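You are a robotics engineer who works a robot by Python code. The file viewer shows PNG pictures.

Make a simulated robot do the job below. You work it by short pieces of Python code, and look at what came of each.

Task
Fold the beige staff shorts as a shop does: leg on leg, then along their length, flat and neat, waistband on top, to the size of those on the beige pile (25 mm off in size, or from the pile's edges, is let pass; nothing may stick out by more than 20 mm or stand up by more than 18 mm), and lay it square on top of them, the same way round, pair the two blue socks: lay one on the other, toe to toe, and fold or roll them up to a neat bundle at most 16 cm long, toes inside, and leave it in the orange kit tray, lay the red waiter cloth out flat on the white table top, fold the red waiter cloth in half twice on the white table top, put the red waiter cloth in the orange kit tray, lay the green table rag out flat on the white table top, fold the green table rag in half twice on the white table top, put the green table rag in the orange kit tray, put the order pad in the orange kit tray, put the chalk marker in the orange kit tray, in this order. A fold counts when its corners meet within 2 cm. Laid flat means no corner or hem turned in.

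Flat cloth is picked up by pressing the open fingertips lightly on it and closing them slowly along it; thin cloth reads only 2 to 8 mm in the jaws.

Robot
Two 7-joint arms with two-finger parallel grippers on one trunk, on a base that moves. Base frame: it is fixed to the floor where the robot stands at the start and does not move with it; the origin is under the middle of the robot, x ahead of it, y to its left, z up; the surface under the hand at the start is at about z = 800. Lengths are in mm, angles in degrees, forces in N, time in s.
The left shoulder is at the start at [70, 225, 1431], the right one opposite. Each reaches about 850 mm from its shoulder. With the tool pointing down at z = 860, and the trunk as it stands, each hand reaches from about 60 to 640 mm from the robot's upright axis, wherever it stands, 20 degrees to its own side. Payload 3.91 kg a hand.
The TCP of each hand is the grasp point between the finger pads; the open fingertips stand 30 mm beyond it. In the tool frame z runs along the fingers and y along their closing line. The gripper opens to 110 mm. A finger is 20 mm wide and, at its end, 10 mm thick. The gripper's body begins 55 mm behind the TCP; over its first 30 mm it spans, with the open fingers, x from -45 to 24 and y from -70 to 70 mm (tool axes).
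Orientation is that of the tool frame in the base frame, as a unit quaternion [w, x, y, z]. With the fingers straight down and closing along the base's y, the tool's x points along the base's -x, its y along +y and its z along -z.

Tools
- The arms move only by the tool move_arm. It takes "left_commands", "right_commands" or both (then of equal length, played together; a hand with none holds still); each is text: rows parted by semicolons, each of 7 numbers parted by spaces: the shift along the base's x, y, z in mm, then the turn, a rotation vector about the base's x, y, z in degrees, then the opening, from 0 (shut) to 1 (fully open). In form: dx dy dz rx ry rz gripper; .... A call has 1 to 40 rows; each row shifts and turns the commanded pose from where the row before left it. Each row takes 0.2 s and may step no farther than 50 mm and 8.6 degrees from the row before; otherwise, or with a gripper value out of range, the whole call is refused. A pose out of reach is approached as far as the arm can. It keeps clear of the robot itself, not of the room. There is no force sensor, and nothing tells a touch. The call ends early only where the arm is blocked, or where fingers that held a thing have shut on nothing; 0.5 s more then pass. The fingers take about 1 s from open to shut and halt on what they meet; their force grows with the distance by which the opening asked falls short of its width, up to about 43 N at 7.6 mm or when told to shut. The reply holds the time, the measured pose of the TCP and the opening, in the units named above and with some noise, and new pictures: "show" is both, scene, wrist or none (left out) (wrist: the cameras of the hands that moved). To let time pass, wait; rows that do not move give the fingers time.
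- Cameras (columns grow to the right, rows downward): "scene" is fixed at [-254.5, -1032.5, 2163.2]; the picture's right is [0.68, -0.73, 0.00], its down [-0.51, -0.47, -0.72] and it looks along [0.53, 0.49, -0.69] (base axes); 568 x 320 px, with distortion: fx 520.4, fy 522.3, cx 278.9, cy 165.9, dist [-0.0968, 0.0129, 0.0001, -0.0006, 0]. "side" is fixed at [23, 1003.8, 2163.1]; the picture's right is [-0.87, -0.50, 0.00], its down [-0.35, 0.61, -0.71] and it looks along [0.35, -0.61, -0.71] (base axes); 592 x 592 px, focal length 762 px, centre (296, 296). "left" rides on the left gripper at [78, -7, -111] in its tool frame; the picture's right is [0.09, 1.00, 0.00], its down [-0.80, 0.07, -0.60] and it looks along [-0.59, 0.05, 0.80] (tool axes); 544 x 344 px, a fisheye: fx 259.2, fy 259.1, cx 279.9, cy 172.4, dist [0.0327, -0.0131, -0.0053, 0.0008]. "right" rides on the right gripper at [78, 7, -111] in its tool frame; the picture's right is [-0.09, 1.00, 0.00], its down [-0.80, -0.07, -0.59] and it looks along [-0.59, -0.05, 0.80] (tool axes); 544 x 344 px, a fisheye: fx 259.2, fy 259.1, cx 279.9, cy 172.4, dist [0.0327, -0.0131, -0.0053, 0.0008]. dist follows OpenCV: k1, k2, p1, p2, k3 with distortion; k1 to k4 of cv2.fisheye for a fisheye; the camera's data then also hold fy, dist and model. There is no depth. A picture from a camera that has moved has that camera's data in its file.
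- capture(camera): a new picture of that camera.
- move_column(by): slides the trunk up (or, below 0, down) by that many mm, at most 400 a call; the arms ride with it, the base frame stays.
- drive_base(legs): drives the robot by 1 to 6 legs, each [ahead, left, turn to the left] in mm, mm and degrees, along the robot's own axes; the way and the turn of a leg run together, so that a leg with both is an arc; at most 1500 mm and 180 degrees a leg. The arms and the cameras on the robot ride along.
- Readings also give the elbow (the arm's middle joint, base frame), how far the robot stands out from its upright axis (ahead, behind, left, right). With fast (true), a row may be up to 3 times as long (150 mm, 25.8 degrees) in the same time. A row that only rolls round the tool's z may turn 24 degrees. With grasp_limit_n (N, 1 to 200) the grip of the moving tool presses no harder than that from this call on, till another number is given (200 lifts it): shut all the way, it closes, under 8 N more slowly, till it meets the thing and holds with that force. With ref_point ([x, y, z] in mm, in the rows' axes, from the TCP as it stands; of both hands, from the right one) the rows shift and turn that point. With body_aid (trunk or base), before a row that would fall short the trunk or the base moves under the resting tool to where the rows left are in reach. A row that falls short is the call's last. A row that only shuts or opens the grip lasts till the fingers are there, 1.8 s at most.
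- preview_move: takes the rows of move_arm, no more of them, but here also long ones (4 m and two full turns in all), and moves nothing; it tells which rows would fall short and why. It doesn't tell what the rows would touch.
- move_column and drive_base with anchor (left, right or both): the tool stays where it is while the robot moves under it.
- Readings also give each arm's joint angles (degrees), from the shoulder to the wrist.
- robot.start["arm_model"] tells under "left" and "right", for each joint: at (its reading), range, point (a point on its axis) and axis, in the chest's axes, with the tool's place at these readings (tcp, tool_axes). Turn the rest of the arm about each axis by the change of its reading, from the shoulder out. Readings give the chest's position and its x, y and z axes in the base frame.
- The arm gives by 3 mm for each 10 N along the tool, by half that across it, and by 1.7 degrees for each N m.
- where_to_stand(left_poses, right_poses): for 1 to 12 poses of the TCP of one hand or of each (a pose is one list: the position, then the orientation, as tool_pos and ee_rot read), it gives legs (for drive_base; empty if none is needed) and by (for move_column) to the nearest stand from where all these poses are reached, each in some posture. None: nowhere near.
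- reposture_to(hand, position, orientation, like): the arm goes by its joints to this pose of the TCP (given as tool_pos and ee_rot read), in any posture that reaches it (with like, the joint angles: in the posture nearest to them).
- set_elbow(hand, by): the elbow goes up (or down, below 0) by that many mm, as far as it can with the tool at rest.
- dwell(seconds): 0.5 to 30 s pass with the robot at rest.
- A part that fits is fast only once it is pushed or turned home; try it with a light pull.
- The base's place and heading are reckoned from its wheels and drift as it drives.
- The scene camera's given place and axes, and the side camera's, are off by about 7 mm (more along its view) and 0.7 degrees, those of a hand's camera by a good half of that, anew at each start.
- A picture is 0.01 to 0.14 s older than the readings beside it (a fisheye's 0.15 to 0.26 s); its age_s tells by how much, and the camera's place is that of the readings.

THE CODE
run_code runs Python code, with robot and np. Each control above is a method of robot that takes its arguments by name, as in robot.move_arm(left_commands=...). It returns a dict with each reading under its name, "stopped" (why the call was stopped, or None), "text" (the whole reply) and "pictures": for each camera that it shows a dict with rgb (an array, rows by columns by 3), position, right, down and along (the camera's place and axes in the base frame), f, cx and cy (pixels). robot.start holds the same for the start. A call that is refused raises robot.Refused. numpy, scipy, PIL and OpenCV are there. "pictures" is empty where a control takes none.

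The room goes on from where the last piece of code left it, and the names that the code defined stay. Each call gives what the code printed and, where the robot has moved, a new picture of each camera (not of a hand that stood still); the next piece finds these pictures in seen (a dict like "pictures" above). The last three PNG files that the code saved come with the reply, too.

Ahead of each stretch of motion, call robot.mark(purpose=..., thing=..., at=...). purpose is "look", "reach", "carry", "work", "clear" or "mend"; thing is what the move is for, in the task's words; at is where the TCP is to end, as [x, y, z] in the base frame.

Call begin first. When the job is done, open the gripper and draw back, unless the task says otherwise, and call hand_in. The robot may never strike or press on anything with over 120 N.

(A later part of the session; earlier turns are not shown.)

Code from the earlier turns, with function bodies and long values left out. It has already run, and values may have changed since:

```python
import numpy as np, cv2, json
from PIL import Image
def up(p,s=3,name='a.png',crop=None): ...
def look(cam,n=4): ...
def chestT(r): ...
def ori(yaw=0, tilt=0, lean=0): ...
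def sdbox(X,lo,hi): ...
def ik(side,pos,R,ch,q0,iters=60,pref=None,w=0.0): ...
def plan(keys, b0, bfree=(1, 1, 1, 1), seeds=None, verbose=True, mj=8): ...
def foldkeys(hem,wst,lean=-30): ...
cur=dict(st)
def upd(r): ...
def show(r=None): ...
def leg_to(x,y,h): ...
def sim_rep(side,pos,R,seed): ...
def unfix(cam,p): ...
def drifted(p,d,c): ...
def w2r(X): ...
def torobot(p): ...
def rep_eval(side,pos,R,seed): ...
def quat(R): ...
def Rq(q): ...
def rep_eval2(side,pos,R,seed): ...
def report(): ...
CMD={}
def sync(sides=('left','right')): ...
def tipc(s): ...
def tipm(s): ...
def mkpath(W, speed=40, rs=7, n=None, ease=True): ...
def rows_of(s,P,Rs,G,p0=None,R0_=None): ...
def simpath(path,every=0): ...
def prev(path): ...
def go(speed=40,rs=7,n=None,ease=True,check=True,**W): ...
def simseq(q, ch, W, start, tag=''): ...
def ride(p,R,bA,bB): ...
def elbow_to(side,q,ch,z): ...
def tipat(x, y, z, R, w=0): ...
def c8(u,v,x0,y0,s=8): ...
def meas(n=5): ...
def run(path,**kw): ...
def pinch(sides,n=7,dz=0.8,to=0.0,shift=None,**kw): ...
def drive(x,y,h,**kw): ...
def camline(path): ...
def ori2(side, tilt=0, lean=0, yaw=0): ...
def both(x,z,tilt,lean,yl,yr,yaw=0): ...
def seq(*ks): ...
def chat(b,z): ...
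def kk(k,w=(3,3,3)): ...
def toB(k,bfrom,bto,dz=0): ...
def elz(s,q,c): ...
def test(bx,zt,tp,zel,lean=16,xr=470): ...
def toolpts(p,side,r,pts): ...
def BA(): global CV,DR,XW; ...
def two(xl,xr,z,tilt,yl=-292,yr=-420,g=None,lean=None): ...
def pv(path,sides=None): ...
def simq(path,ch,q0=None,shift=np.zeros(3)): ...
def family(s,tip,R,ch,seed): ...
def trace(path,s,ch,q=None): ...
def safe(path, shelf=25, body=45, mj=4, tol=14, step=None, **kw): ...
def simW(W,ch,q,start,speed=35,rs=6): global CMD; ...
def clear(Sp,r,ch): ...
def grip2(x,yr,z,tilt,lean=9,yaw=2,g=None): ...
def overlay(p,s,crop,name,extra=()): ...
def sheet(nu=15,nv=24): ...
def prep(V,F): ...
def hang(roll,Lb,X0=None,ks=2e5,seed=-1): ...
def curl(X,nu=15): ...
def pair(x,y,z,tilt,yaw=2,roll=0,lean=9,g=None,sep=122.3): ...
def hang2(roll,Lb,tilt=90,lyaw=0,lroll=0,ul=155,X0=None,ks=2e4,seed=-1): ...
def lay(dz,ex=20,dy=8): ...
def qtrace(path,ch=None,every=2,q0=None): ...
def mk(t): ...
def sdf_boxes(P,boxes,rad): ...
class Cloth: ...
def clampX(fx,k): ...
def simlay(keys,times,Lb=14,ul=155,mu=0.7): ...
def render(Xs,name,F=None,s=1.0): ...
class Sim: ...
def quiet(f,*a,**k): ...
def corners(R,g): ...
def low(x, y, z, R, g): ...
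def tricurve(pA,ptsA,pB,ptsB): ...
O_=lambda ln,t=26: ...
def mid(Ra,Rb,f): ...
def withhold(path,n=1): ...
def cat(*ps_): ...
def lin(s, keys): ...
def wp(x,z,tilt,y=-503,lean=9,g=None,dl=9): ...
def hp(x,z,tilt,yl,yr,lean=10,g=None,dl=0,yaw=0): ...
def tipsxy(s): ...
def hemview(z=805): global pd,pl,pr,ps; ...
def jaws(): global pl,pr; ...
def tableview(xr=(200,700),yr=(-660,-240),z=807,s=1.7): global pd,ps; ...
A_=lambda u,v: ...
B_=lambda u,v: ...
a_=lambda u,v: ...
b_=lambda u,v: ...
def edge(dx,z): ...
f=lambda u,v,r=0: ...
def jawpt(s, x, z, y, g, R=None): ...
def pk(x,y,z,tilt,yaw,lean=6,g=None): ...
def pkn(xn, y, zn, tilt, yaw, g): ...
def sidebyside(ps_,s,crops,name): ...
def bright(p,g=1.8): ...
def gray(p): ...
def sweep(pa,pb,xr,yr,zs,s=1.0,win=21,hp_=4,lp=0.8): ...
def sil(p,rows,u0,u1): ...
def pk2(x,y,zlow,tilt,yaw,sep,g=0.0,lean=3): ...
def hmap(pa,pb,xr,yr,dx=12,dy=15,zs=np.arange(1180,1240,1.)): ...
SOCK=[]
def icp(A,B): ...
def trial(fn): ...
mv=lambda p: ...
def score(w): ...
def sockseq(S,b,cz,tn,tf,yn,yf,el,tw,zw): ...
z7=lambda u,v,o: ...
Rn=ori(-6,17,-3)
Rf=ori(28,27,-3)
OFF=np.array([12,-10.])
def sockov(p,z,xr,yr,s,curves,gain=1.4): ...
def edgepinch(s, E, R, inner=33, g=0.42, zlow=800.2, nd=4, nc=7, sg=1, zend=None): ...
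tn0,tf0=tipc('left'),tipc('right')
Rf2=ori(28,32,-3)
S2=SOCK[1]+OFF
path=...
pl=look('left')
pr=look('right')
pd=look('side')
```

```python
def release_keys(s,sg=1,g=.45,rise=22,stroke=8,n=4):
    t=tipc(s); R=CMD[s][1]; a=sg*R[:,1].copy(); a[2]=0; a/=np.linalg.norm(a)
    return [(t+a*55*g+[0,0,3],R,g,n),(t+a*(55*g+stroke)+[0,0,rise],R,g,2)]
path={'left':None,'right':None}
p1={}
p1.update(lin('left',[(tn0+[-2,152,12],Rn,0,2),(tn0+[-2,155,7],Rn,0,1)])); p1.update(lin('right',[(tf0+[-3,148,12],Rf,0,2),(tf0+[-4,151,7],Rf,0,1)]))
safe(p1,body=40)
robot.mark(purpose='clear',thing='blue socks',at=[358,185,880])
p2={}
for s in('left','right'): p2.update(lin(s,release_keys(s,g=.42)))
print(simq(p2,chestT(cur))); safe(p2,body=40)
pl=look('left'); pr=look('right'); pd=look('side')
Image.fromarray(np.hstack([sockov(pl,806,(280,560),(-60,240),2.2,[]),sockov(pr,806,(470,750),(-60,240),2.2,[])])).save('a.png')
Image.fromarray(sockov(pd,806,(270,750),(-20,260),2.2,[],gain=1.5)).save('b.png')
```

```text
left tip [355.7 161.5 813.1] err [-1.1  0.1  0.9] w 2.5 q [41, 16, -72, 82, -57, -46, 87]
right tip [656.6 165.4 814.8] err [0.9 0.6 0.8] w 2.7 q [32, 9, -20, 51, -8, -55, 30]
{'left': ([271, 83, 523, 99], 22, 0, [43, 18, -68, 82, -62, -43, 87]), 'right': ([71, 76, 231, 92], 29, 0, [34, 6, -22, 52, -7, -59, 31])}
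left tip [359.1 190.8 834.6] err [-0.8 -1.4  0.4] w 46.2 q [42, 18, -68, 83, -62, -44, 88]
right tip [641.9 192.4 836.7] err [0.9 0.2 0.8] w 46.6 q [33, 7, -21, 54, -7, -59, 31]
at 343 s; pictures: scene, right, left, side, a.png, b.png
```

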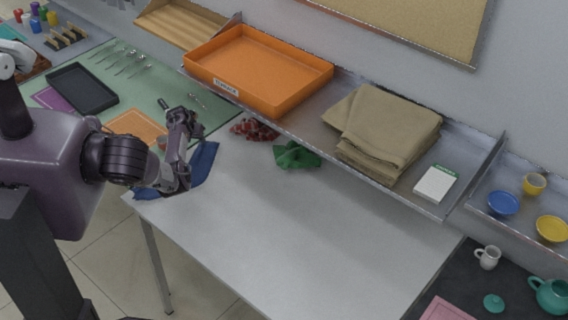

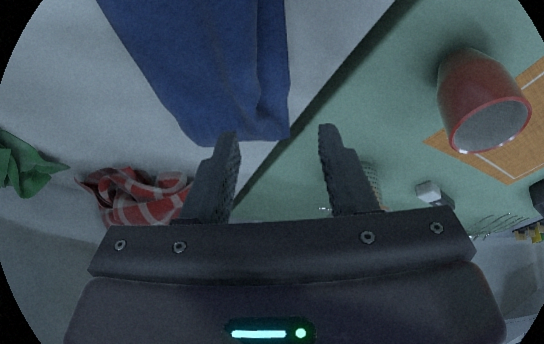

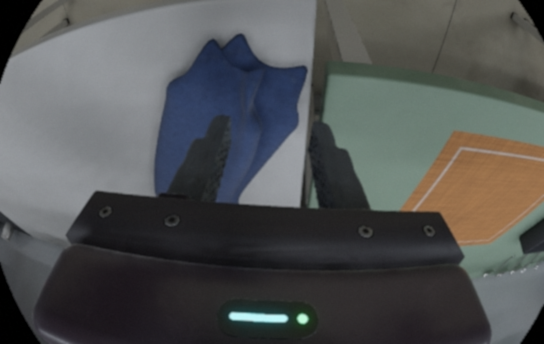

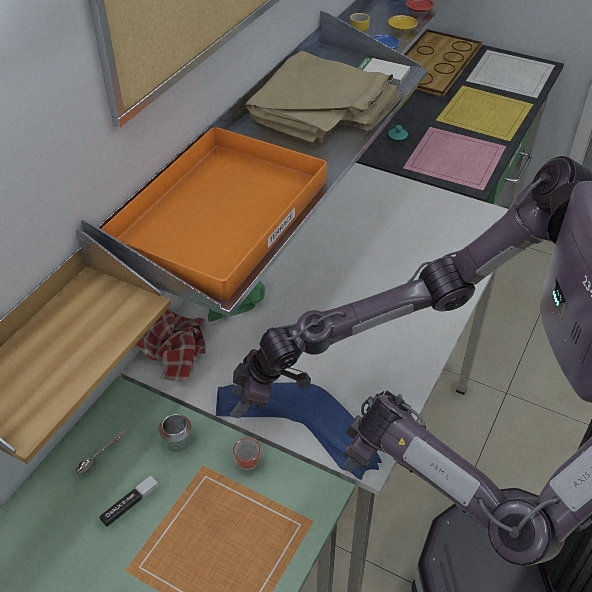

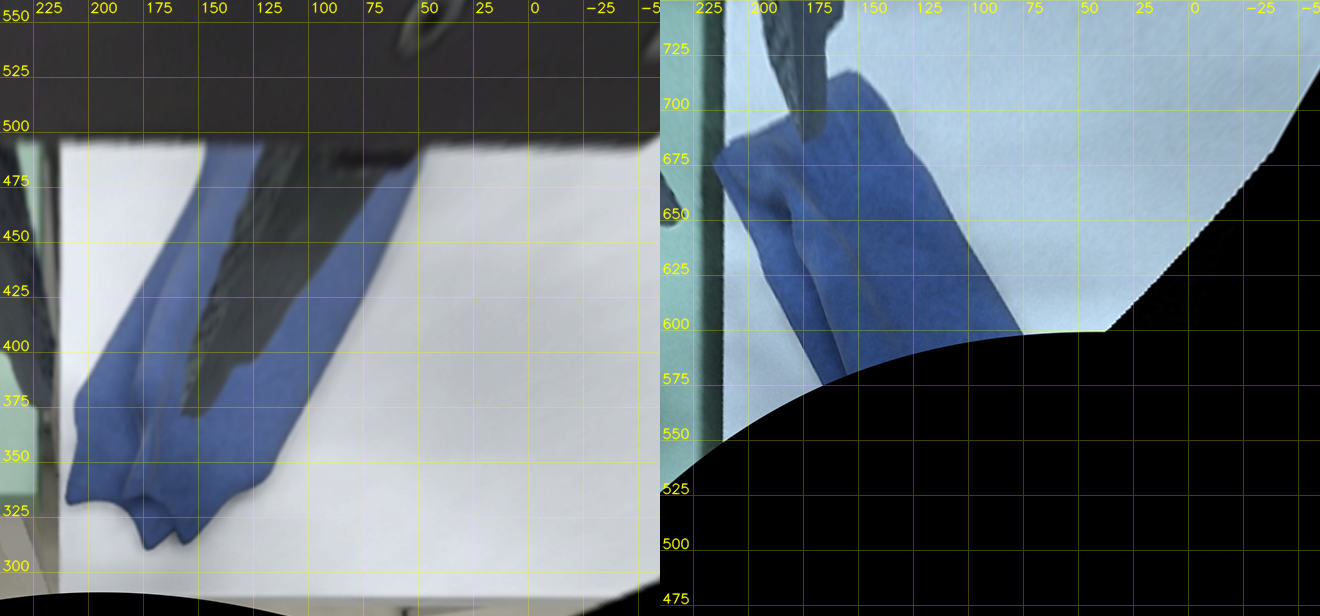

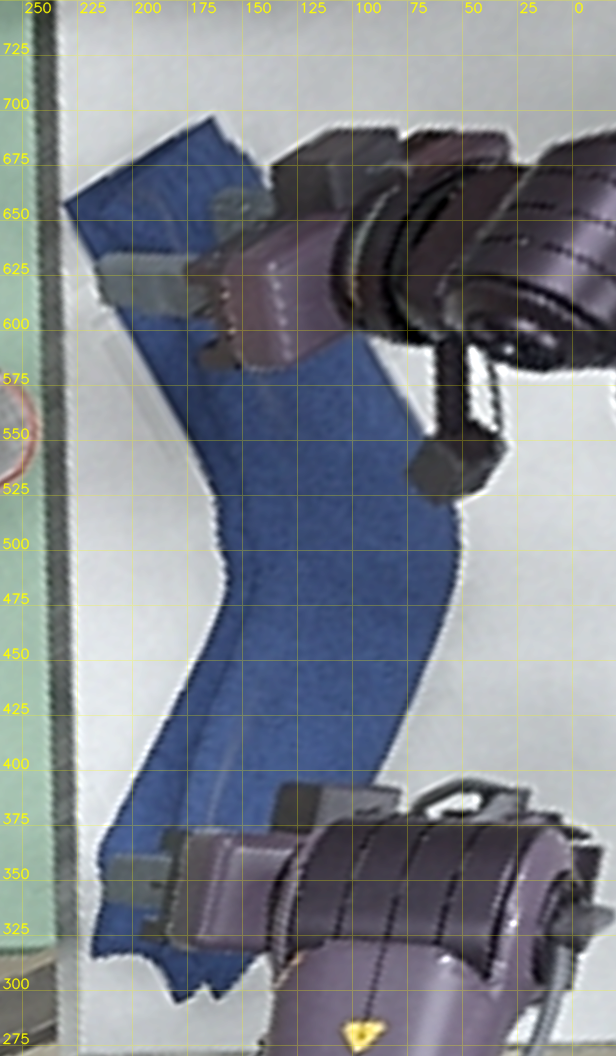

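```python
pl=look('left',12); pr=look('right',12); pd=look('side',12)
def enh(p,g=2.4): 
    q=dict(p); a=p['rgb'].astype(float)/255; q['rgb']=(np.clip((a*g),0,1)**1.0*255).astype(np.uint8); return q
sidebyside([enh(pl,1.9),enh(pr,2.2)],4.2,[(150,15,330,215),(130,0,310,200)],'a.png')
up(enh(pd,2.0),8,'b.png',(205,365,395,485))
```

```text
at 343 s; pictures: a.png, b.png
```

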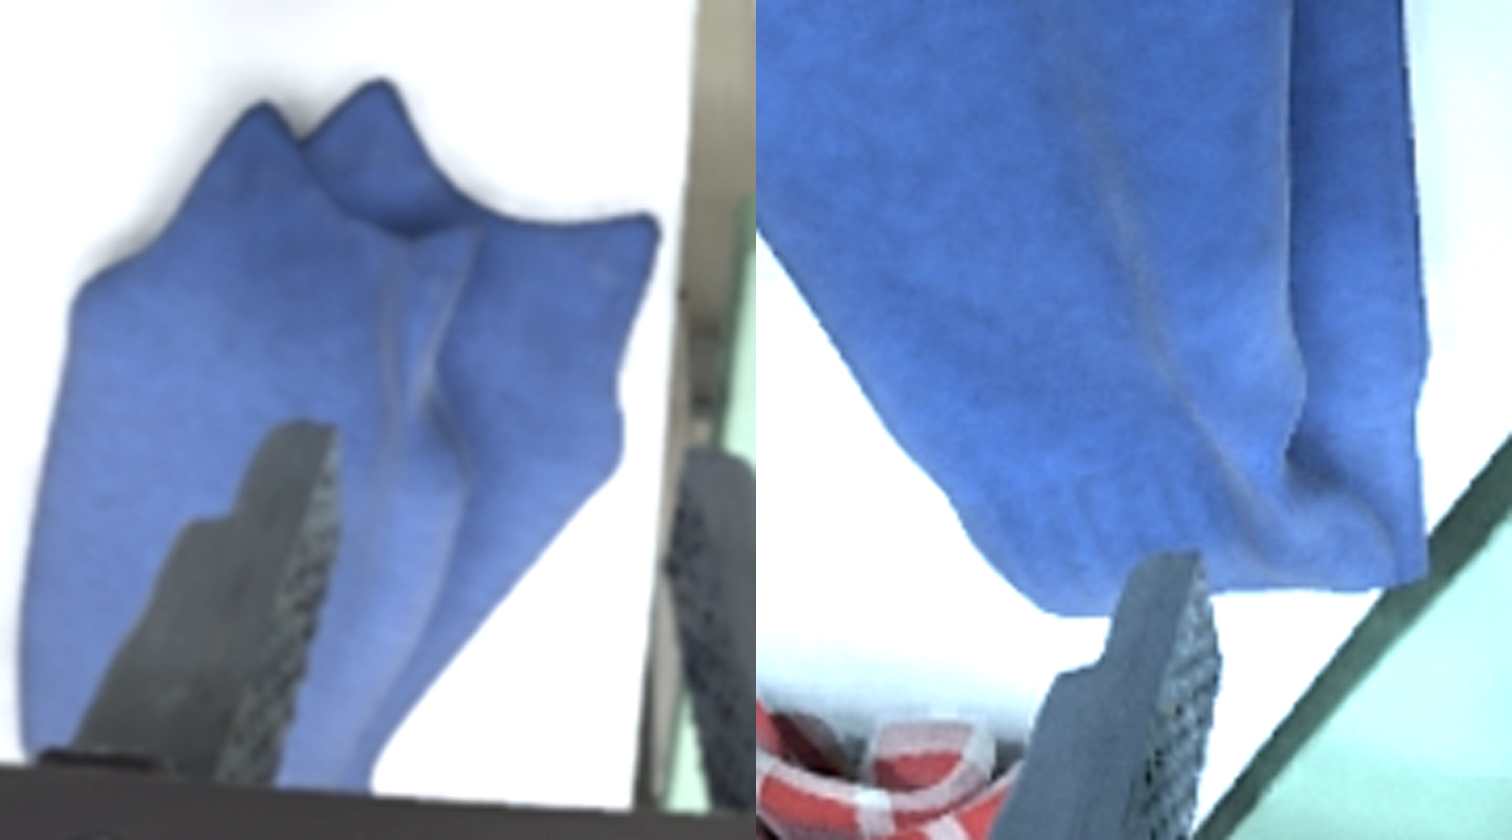

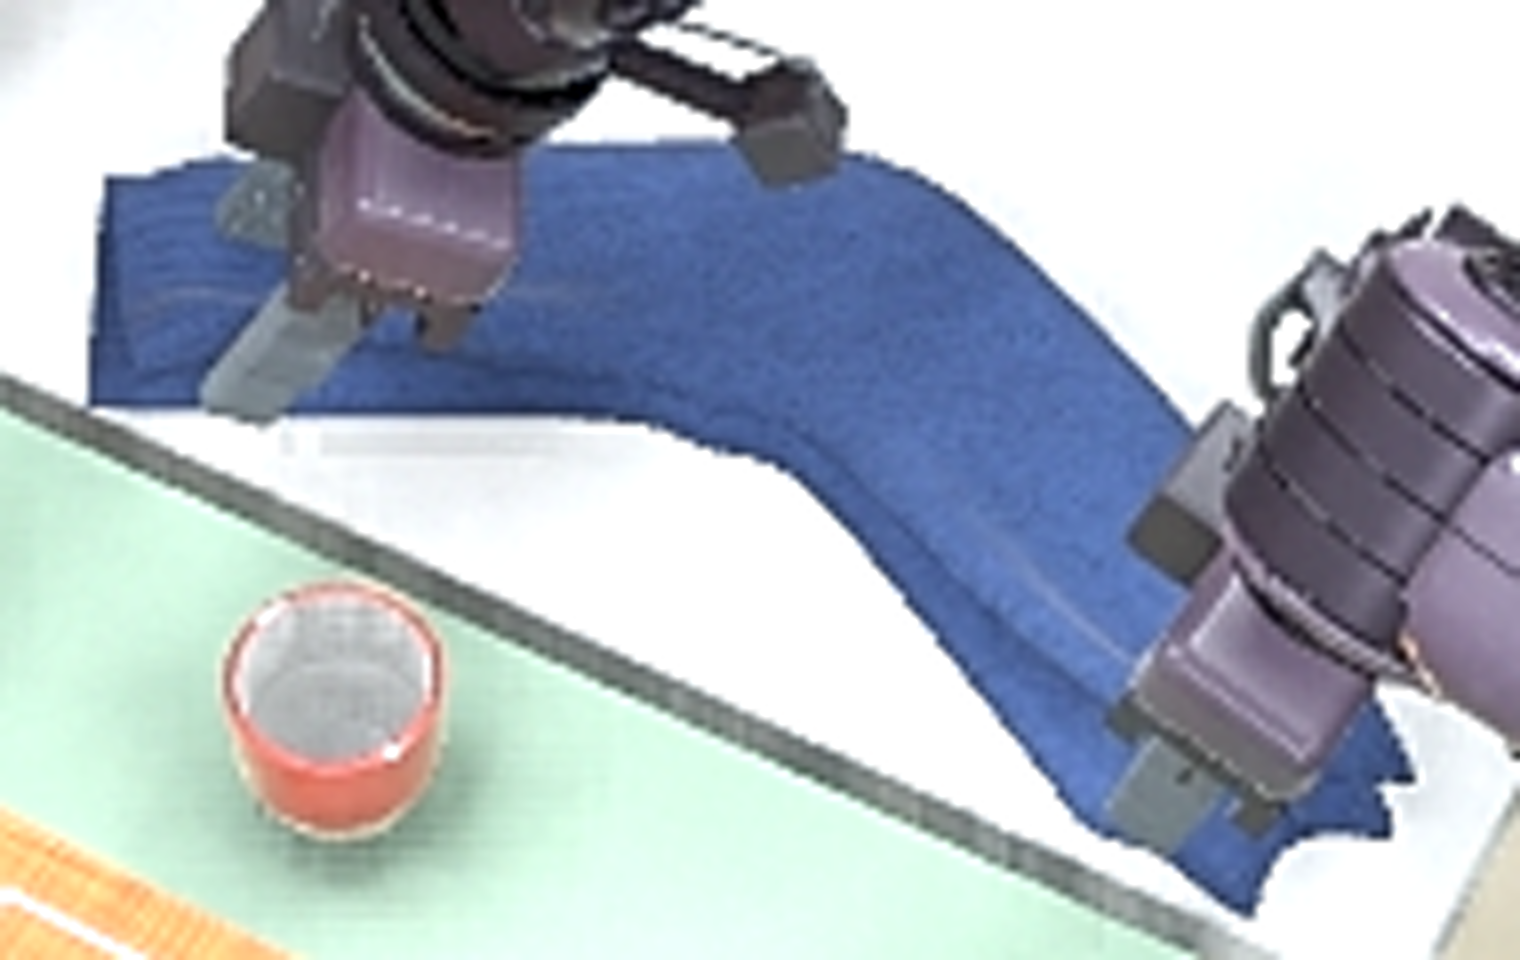

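```python
robot.mark(purpose='mend',thing='blue socks',at=[356,175,840])
tn1=tn0+[-2,154,8.5]; tf1=tf0+[-4,150,8.5]
def ay(s,R=None):
    a=(CMD[s][1] if R is None else R)[:,1].copy(); a[2]=0; return a/np.linalg.norm(a)
path={}
for s,t,R in(('left',tn1,Rn),('right',tf1,Rf)):
    a=ay(s); path.update(lin(s,[(t+a*20+[0,0,18],R,.42,1),(t+a*20+[0,0,1.5],R,.42,2),(t,R,0,6),(t,R,0,2)]))
safe(path,body=40); jaws()
if min(cur['left_grip_width'],cur['right_grip_width'])>1 and max(cur['left_grip_width'],cur['right_grip_width'])<4.5:
    path=mkpath({'left':[(tn1+[0,-3,22],Rn),(tn1+[0,-12,50],Rn)],'right':[(tf1+[1,-5,22],Rf),(tf1+[2,-16,50],Rf)]},speed=14)
    safe(path,body=40)
    pl=look('left'); pr=look('right'); pd=look('side')
    Image.fromarray(np.hstack([sockov(pl,804,(280,560),(-60,240),2.2,[]),sockov(pr,804,(470,750),(-60,240),2.2,[])])).save('b.png')
    Image.fromarray(sockov(pd,806,(270,750),(-20,260),2.2,[],gain=1.8)).save('c.png')
```

```text
left tip [356.  159.8 815.1] err [-0.7 -0.5  1.4] w 1.9 q [41, 15, -72, 82, -58, -45, 87]
right tip [656.8 163.9 816.8] err [1.1 0.2 1.3] w 2.3 q [32, 9, -19, 52, -8, -55, 30]
left tip [356.2 148.4 864.4] err [-0.5  0.1  0.7] w 1.9 q [42, 14, -67, 87, -70, -49, 97]
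right tip [658.6 147.5 866.9] err [ 0.9 -0.2  1.4] w 2.3 q [29, 11, -15, 64, -14, -64, 32]
at 348 s; pictures: scene, right, left, side, a.png, b.png, c.png
```

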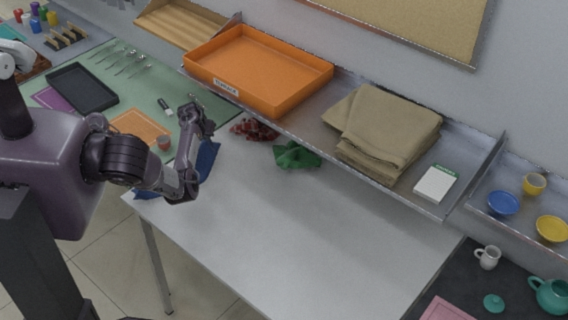

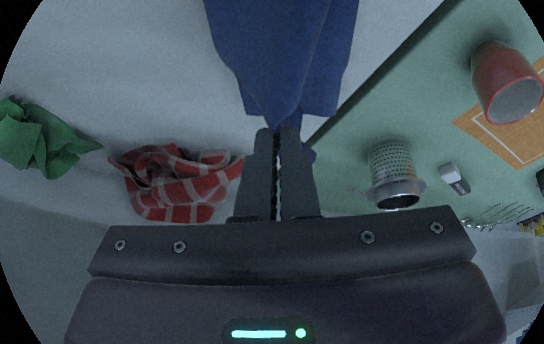

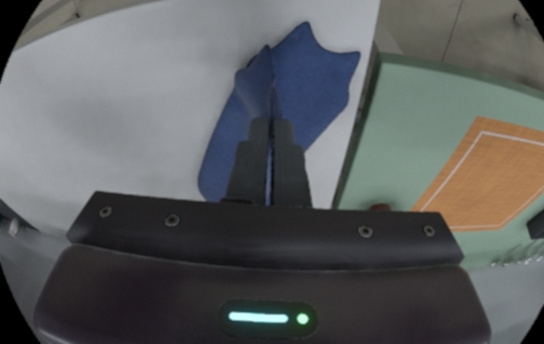

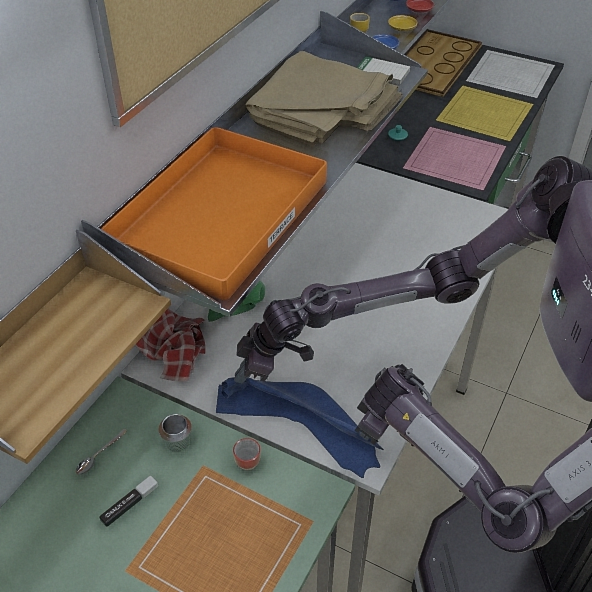

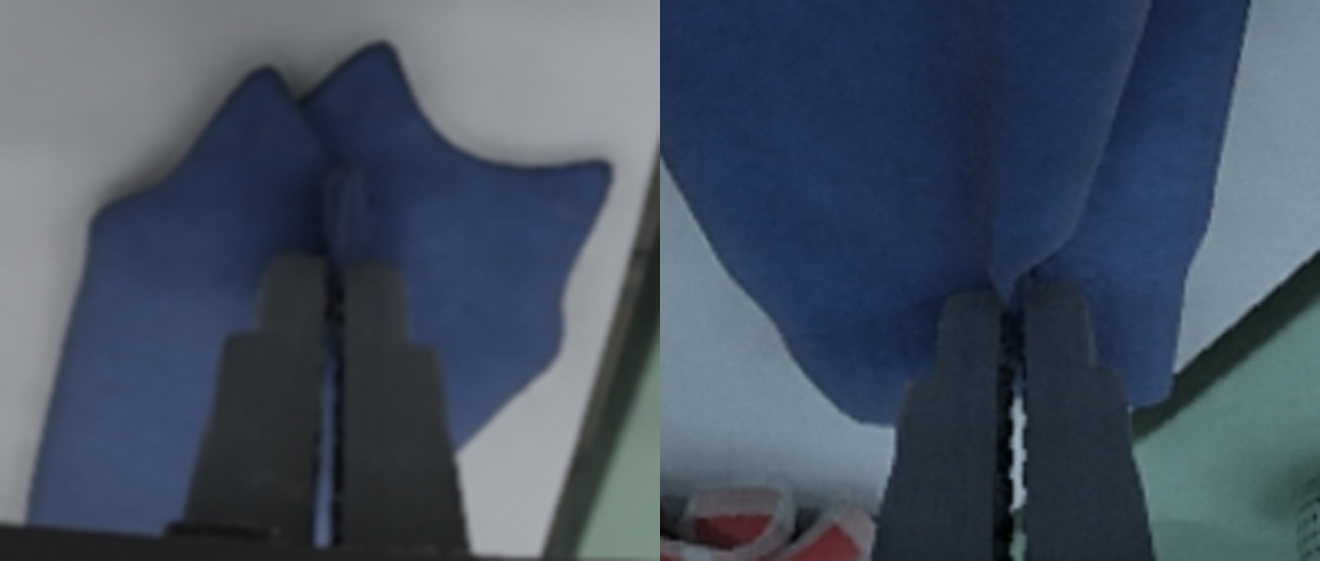

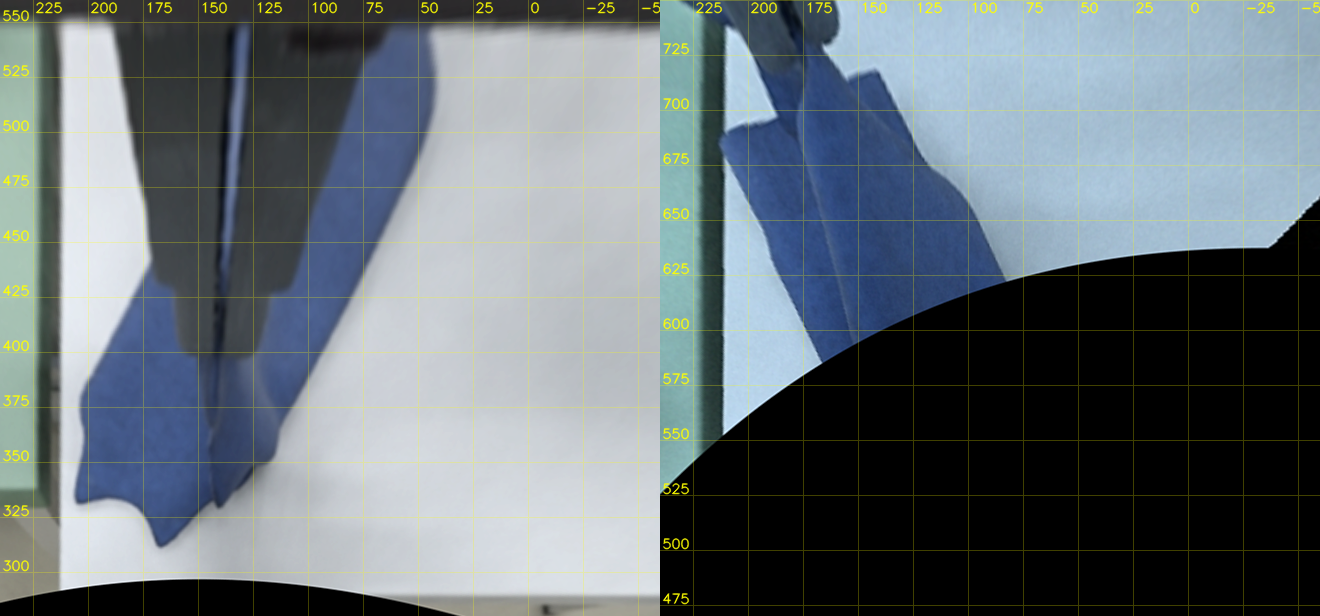

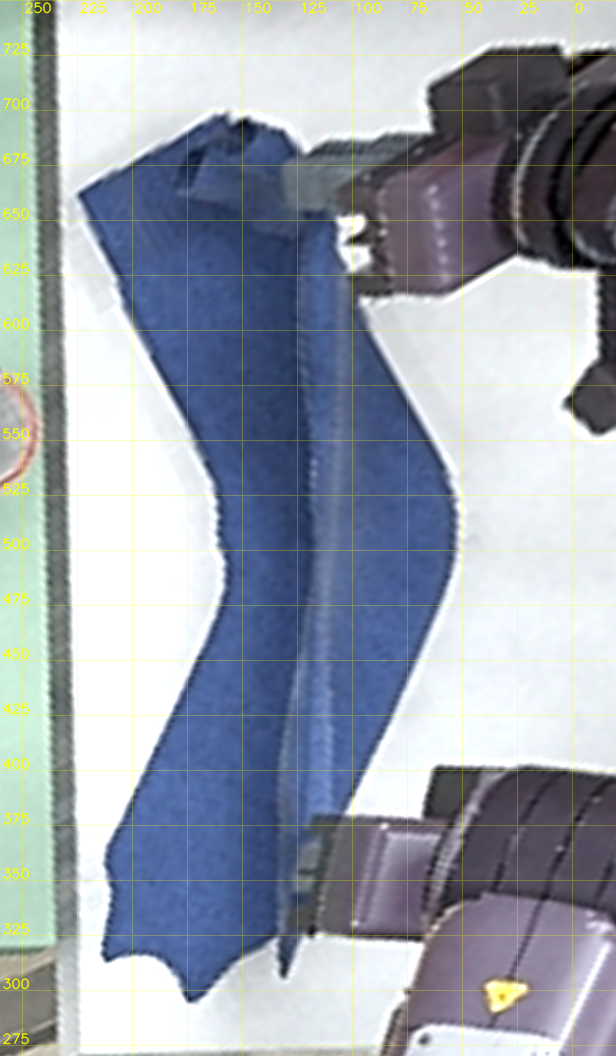

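```python
path=mkpath({'left':[(tn1+[0,1,51],Rn),(tn1+[0,7,30],Rn),(tn1+[0,13,2],Rn)],'right':[(tf1+[1,-3,51],Rf),(tf1+[0,3,30],Rf),(tf1+[-1,9,2],Rf)]},speed=11)
safe(path,body=40)
pd=look('side'); im1=sockov(pd,806,(270,750),(-20,260),2.2,[],gain=1.8)
path={}
for s in('left','right'):
    t=tipc(s); R=CMD[s][1]; a=ay(s)
    path.update(lin(s,[(t+a*17+[0,0,5],R,.3,3),(t+a*34+[0,0,7],R,.3,2),(t+a*38+[0,0,-1.5],R,.3,2),(t+a*38+[0,0,-1.5],R,.3,1),(t+a*32+[0,0,40],R,.3,3)]))
print(simq(path,chestT(cur)))
for s in path: print(s,(path[s][0][-5]+CMD[s][1]@np.array([0,70,-55])).round())
safe(path,body=40)
pl=look('left',8); pr=look('right',8); pd=look('side',8)
Image.fromarray(np.hstack([im1,sockov(pd,806,(270,750),(-20,260),2.2,[],gain=1.8)])).save('b.png')
sidebyside([enh(pl,1.9),enh(pr,2.2)],4.2,[(150,15,330,215),(130,0,310,200)],'a.png')
```

```text
left tip [356.  173.3 816.7] err [-0.7  0.   1. ] w 1.9 q [40, 17, -70, 82, -58, -45, 86]
right tip [655.3 173.1 819.3] err [0.6 0.4 1.8] w 2.3 q [34, 8, -21, 50, -9, -55, 31]
{'left': ([265, 84, 522, 99], 17, 0, [44, 19, -65, 84, -66, -43, 89]), 'right': ([53, 78, 232, 90], 27, 0, [35, 6, -22, 55, -8, -62, 32])}
left [344. 287. 892.]
right [568. 253. 888.]
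left tip [358.8 205.  857.2] err [-1.1 -0.   1.5] w 33.0 q [44, 20, -66, 86, -67, -43, 91]
right tip [639.9 201.5 859.5] err [0.4 0.6 2.1] w 33.4 q [34, 6, -22, 57, -8, -63, 32]
at 352 s; pictures: scene, right, left, side, b.png, a.png
```

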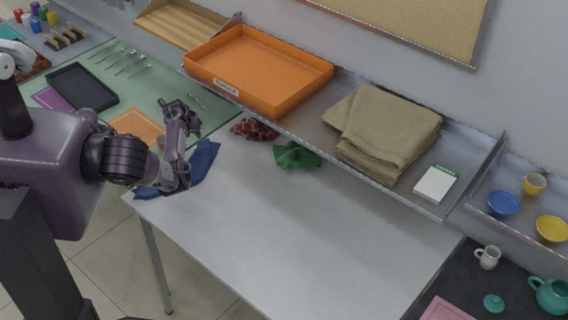

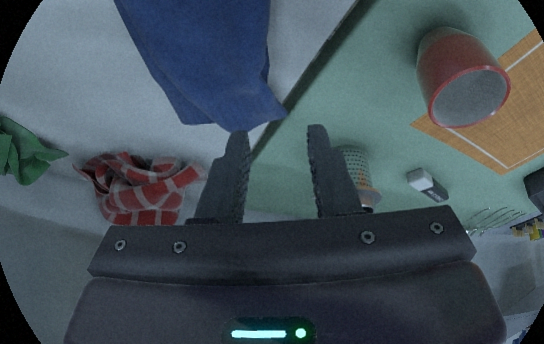

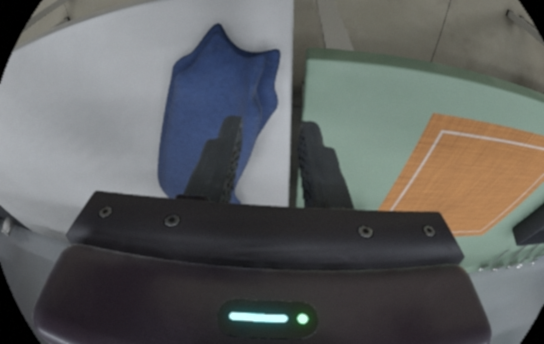

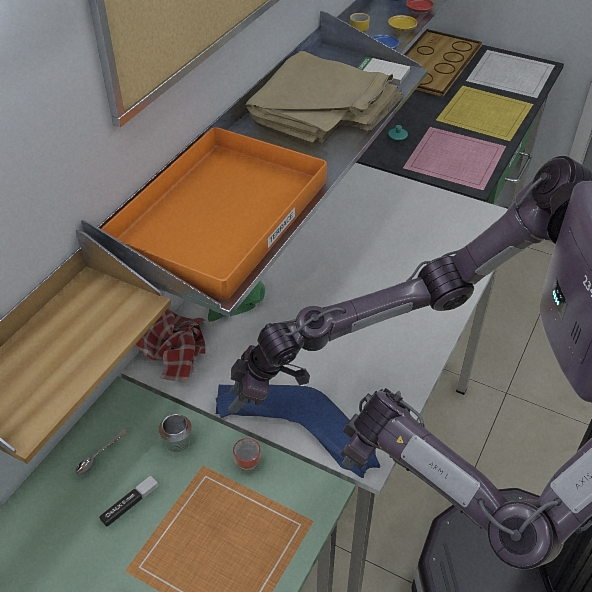

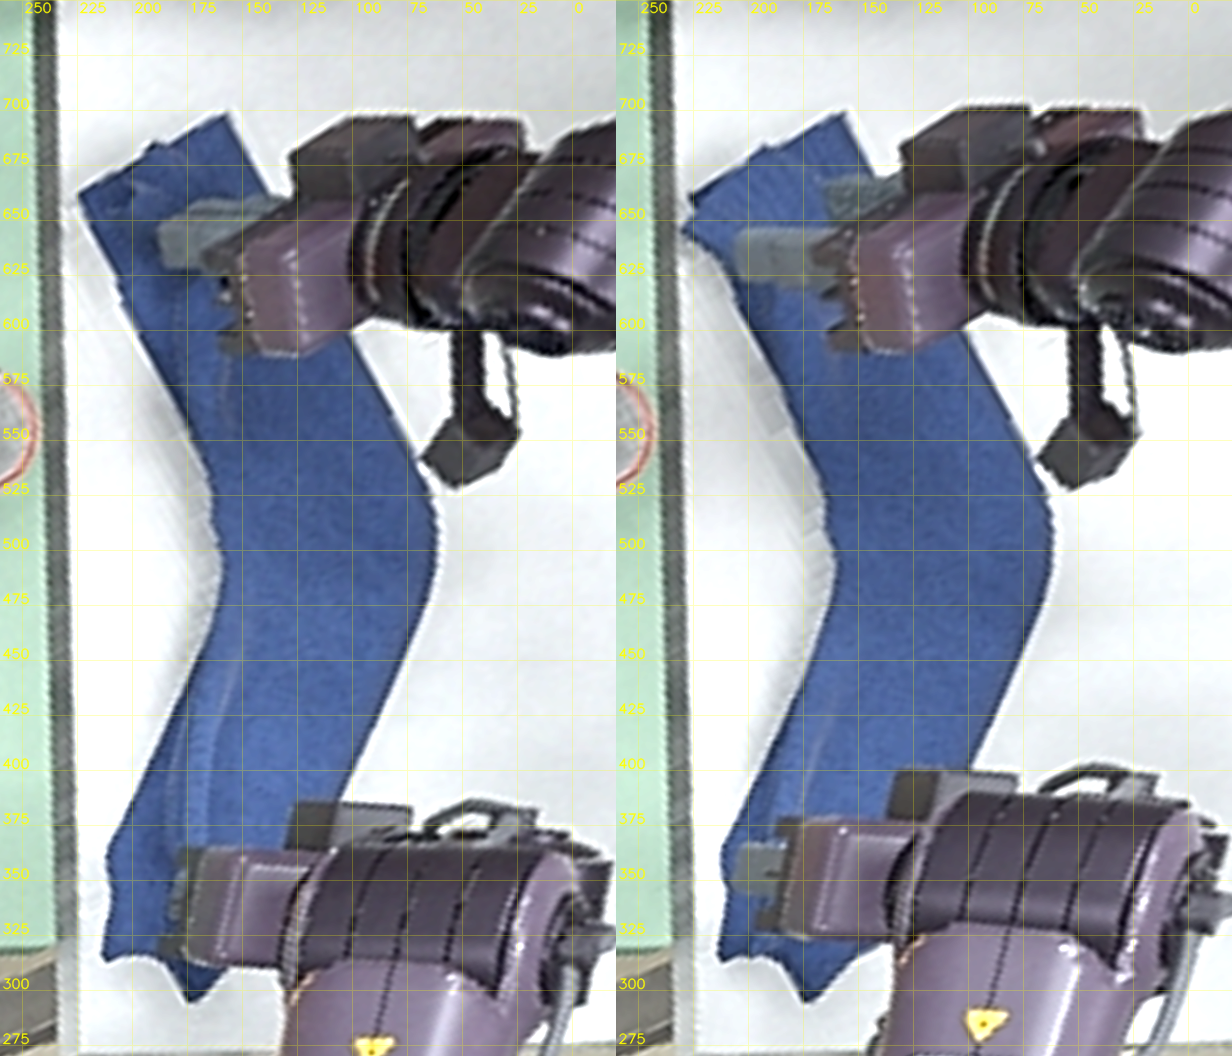

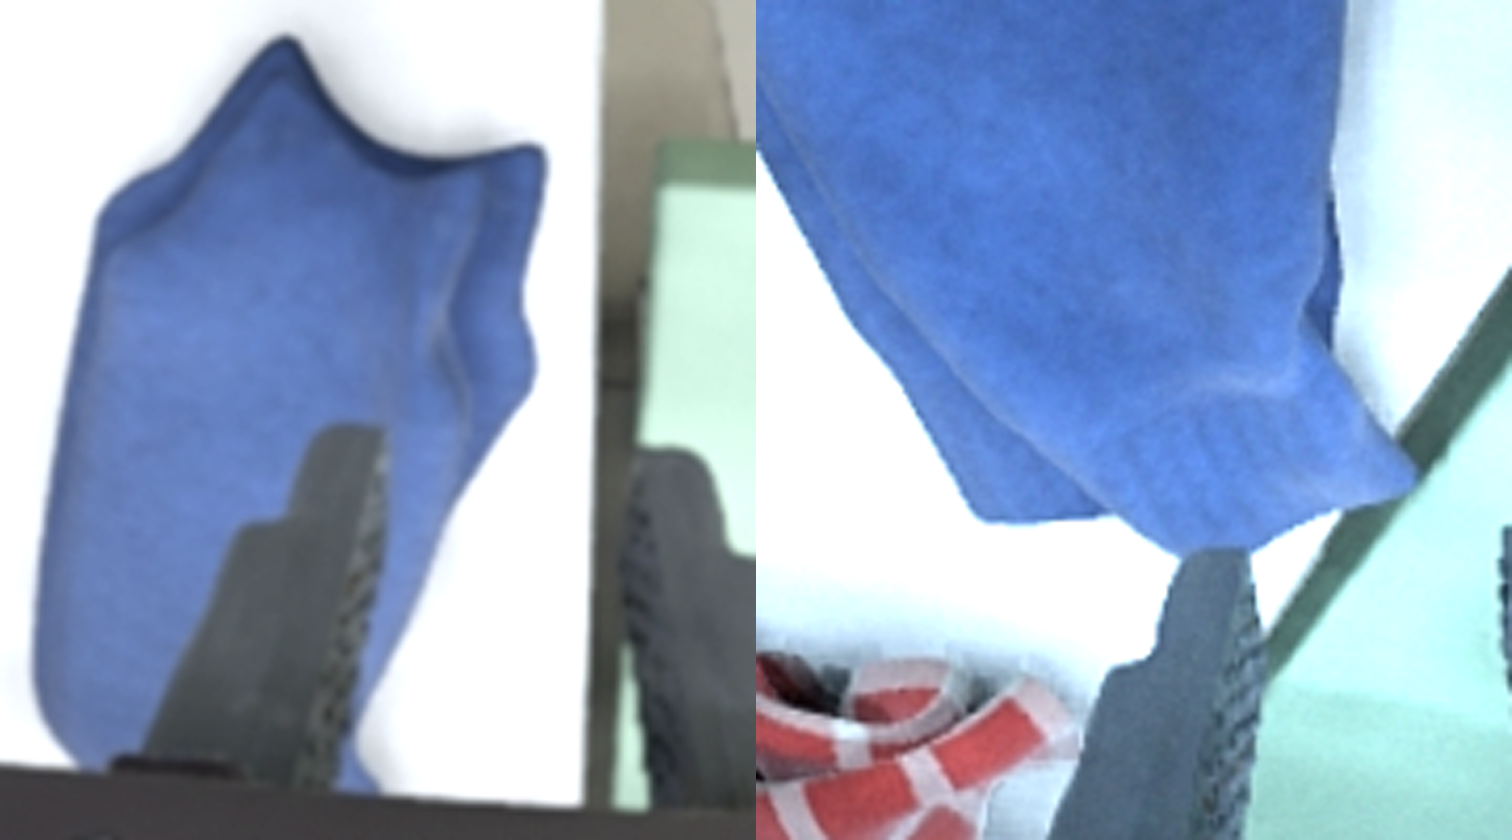

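```python
def L2(tilt,lean=0,yaw=0): return ori2('left',tilt,lean,yaw)
def R2(tilt,lean=0,yaw=0): return ori2('right',tilt,lean,yaw)
def sock2seq(S,b,cz,el,ln):
    S.drive(*b)
    pr_=(b[0]+470,b[1]-260,930)
    S.arms({'left':[((478,104,880),L2(12,ln),.6)],'right':[(pr_,ori(0,40),.3)]},'appr')
    if el: S.elbow('left',el)
    S.arms({'left':[((483,104,804),L2(0,ln),.6)]},'pinch')
    S.arms({'left':[((495,110,900),L2(20,12),0),((510,115,1030),L2(45,20),0)]},'lift')
    S.col(cz)
    S.arms({'left':[((520,120,1280),L2(60,20),0),((560,120,1425),L2(72,20),0),((665,120,1420),L2(72,20),0)]},'high')
    S.arms({'left':[((680,120,1350),L2(62,20),0),((790,120,1255),L2(50,20),0)]},'lay')
    S.arms({'left':[((750,120,1235),L2(40,20),0),((690,120,1185),L2(28,20),0)]},'fold')
for b in((-45,-10,0),(-70,-40,0),(-20,-60,0),(-45,-80,10),(-45,40,0)):
  for el in(0,1080):
    w,log=quiet(trial,lambda S:sock2seq(S,b,105,el,3)); print(b,el,w)
S=Sim(); sock2seq(S,(-45,-40,0),105,0,3)
```

```text
(-45, -10, 0) 0 {'shelf': -7, 'table': 79, 'body': 92, 'mj': 11, 'err': 0, 'gap': 112}
(-45, -10, 0) 1080 {'shelf': -7, 'table': 79, 'body': 92, 'mj': 1, 'err': 0, 'gap': 112}
(-70, -40, 0) 0 {'shelf': -7, 'table': 79, 'body': 92, 'mj': 13, 'err': 0, 'gap': 112}
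(-70, -40, 0) 1080 {'shelf': -7, 'table': 79, 'body': 92, 'mj': 2, 'err': 0, 'gap': 112}
(-20, -60, 0) 0 {'shelf': -7, 'table': 79, 'body': 92, 'mj': 9, 'err': 0, 'gap': 112}
(-20, -60, 0) 1080 {'shelf': -7, 'table': 79, 'body': 92, 'mj': 1, 'err': 0, 'gap': 112}
(-45, -80, 10) 0 {'shelf': -7, 'table': 79, 'body': 92, 'mj': 6, 'err': 0, 'gap': 112}
(-45, -80, 10) 1080 {'shelf': -7, 'table': 79, 'body': 88, 'mj': 0, 'err': 4, 'gap': 112}
(-45, 40, 0) 0 {'shelf': -7, 'table': 79, 'body': 92, 'mj': 10, 'err': 0, 'gap': 112}
(-45, 40, 0) 1080 {'shelf': -7, 'table': 79, 'body': 92, 'mj': 1, 'err': 0, 'gap': 112}
drive l [430, -62, 856] ([152, 99, 427, 99], 16, 0, [44, 20, -66, 86, -67, -43, 91]) elb [232, 269, 1132] gap 112
drive r [659, -222, 857] ([34, 99, 224, 92], 29, 0, [34, 6, -22, 57, -8, -63, 32]) elb [208, -291, 1096] gap 112
appr l [478, 104, 880] ([111, 99, 366, 99], 12, 0, [56, 36, -74, 86, -71, -32, 39]) elb [239, 347, 1196] gap 283
appr r [425, -300, 930] ([52, 99, 259, 92], 20, 0, [-23, 18, 5, 123, -24, -58, 34]) elb [-67, -358, 1063] gap 283
pinch l [483, 104, 804] ([68, 79, 337, 99], 13, 0, [56, 23, -77, 58, -70, -22, 27]) elb [263, 285, 1179] gap 298
lift l [510, 115, 1030] ([74, 89, 341, 99], 15, 0, [50, 65, -66, 118, -33, -29, 17]) elb [140, 450, 1247] gap 310
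col l [510, 115, 1135] ([96, 99, 401, 99], 26, 0, [50, 65, -66, 118, -33, -29, 17]) elb [140, 450, 1352] gap 310
col r [425, -300, 1035] ([197, 99, 493, 99], 21, 0, [-23, 18, 5, 123, -24, -58, 34]) elb [-67, -358, 1168] gap 310
high l [665, 120, 1420] ([106, 99, 264, 99], 14, 0, [73, 53, -54, 100, -39, -26, 8]) elb [214, 416, 1393] gap 310
lay l [790, 120, 1255] ([39, 99, 129, 99], 38, 0, [80, 24, -64, 44, -45, -9, -5]) elb [304, 292, 1399] gap 310
fold l [690, 120, 1185] ([-7, 99, 136, 99], 16, 0, [77, 28, -62, 53, -67, -11, 9]) elb [293, 311, 1387] gap 310
at 352 s; pictures: none, as the robot has not moved
```

```python
def clear(Sp,r,ch):
    c,Rc=ch; L_=(Sp-c)@Rc
    walls=[((622,-205,1150),(636,212,1212)),((902,-205,1150),(930,212,1212)),((622,-205,1150),(930,-188,1212)),((622,196,1150),(930,212,1212))]
    d=np.minimum.reduce([sdbox(Sp,(600,-790,1136),(930,230,1156))]+[sdbox(Sp,a,b) for a,b in walls])
    shelf=d-r; shelf[-1]+=25*(Sp[-1,2]>1160)
    table=sdbox(Sp,(276,-1500,700),(930,1200,800))-r
    wall=905-Sp[:,0]-r
    body=np.minimum(sdbox(L_,(-150,-125,-220),(110,125,120)),sdbox(L_,(-80,-115,100),(140,115,430)))-r; body[:2]=99
    table[-1]=99
    return shelf,table,wall,body
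robot.mark(purpose='reach',thing='blue socks',at=[480,104,834])
drive(-45,-30,0)
path=mkpath({'left':[((478,104,875),L2(8,3),.6)],'right':[((440,-290,930),ori(0,40),.3)]},speed=36,rs=7)
print(simq(path,chestT(cur))); safe(path,body=40)
pl=look('left',8); pd=look('side',8); ps=look('scene',8)
Image.fromarray(np.hstack([sockov(pl,806,(270,750),(-20,260),2,[],gain=1.8),sockov(ps,806,(270,750),(-20,260),2,[],gain=1.8),sockov(pd,806,(270,750),(-20,260),2,[],gain=1.8)])).save('a.png')
```

```text
left [423.7, -44.1, 885.8] w 33.0 q [44.0, 19.5, -65.8, 85.2, -67.3, -42.8, 90.9]
right [645.3, -209.8, 885.8] w 33.4 q [33.9, 6.5, -21.5, 57.0, -7.7, -62.7, 31.7]
base [-43.2, -27.7, -0.0] chest [-36.4, -28.3, 1332.8] t 354.6
{'left': ([92, 99, 358, 99], 9, 0, [57, 32, -73, 82, -75, -30, 39]), 'right': ([52, 99, 261, 92], 22, 0, [-20, 17, 5, 121, -25, -58, 34])}
left tip [477.7 103.3 875. ] err [-0.3 -0.7  0. ] w 64.9 q [56, 33, -72, 83, -75, -30, 39]
right tip [ 439.2 -290.6  930.6] err [-0.8 -0.5  0.6] w 33.4 q [-20, 17, 5, 122, -24, -58, 34]
at 357 s; pictures: scene, right, left, side, a.png
```

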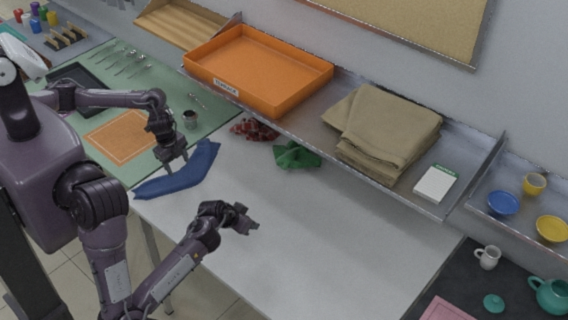

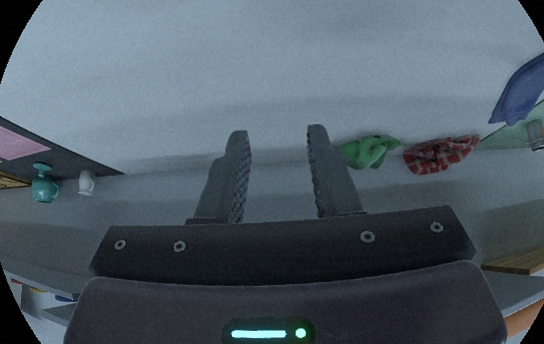

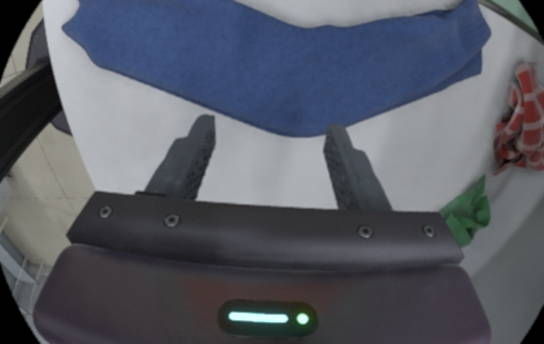

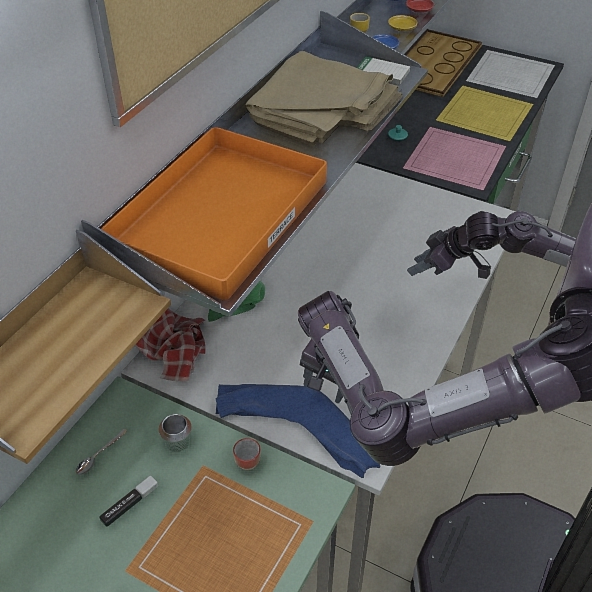

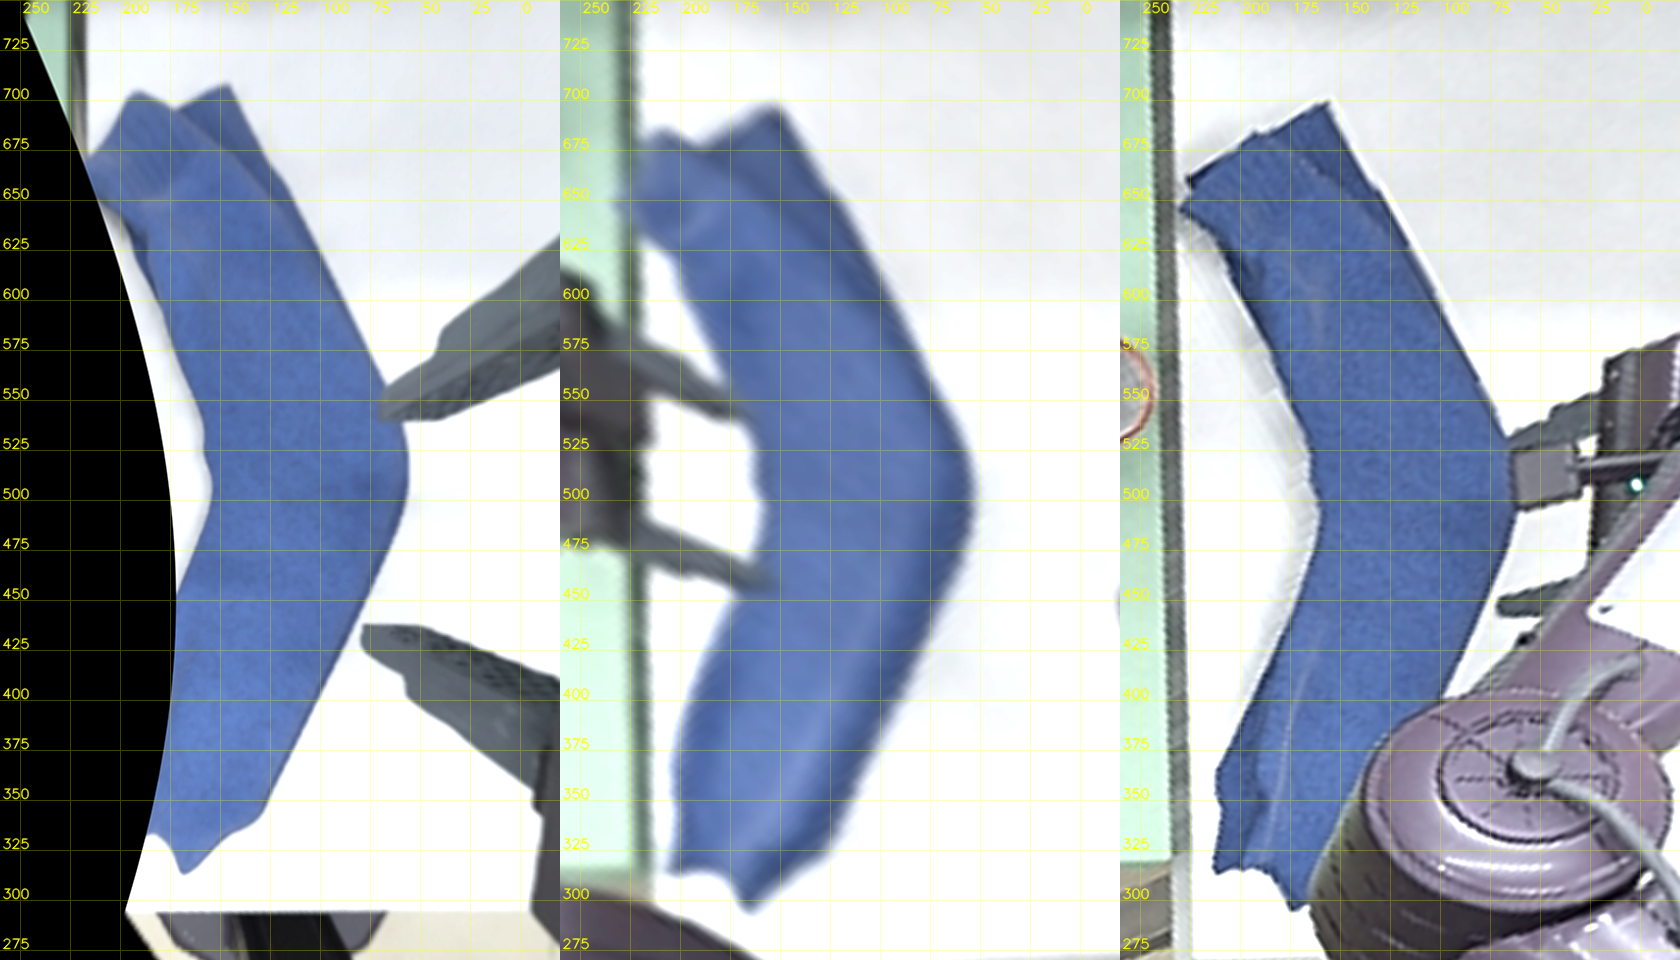

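```python
Rp=L2(0,2)
path=lin('left',[((486,109,830),Rp,.56,3),((486,109,812),Rp,.56,2),((486,109,804.5),Rp,.56,2),((486,109,804.5),Rp,.56,1)])
print(simq(path,chestT(cur))); safe(path)
path=lin('left',[((486,109,805),Rp,0,10),((486,109,805),Rp,0,2)]); safe(path)
pl=look('left',8); pd=look('side',8); ps=look('scene',8)
up(enh(pl,1.6),2.5,'a.png',(0,0,544,230)); up(enh(ps,1.6),8,'b.png',(120,120,240,215))
```

```text
{'left': ([55, 79, 333, 99], 8, 0, [56, 22, -76, 57, -71, -24, 27])}
left tip [485.9 108.6 804.7] err [-0.1 -0.3  0.2] w 61.9 q [56, 23, -75, 59, -71, -25, 28]
left tip [486.3 108.2 805.5] err [ 0.3 -0.6  0.5] w 8.2 q [56, 23, -75, 59, -72, -24, 28]
at 368 s; pictures: scene, left, side, a.png, b.png
```

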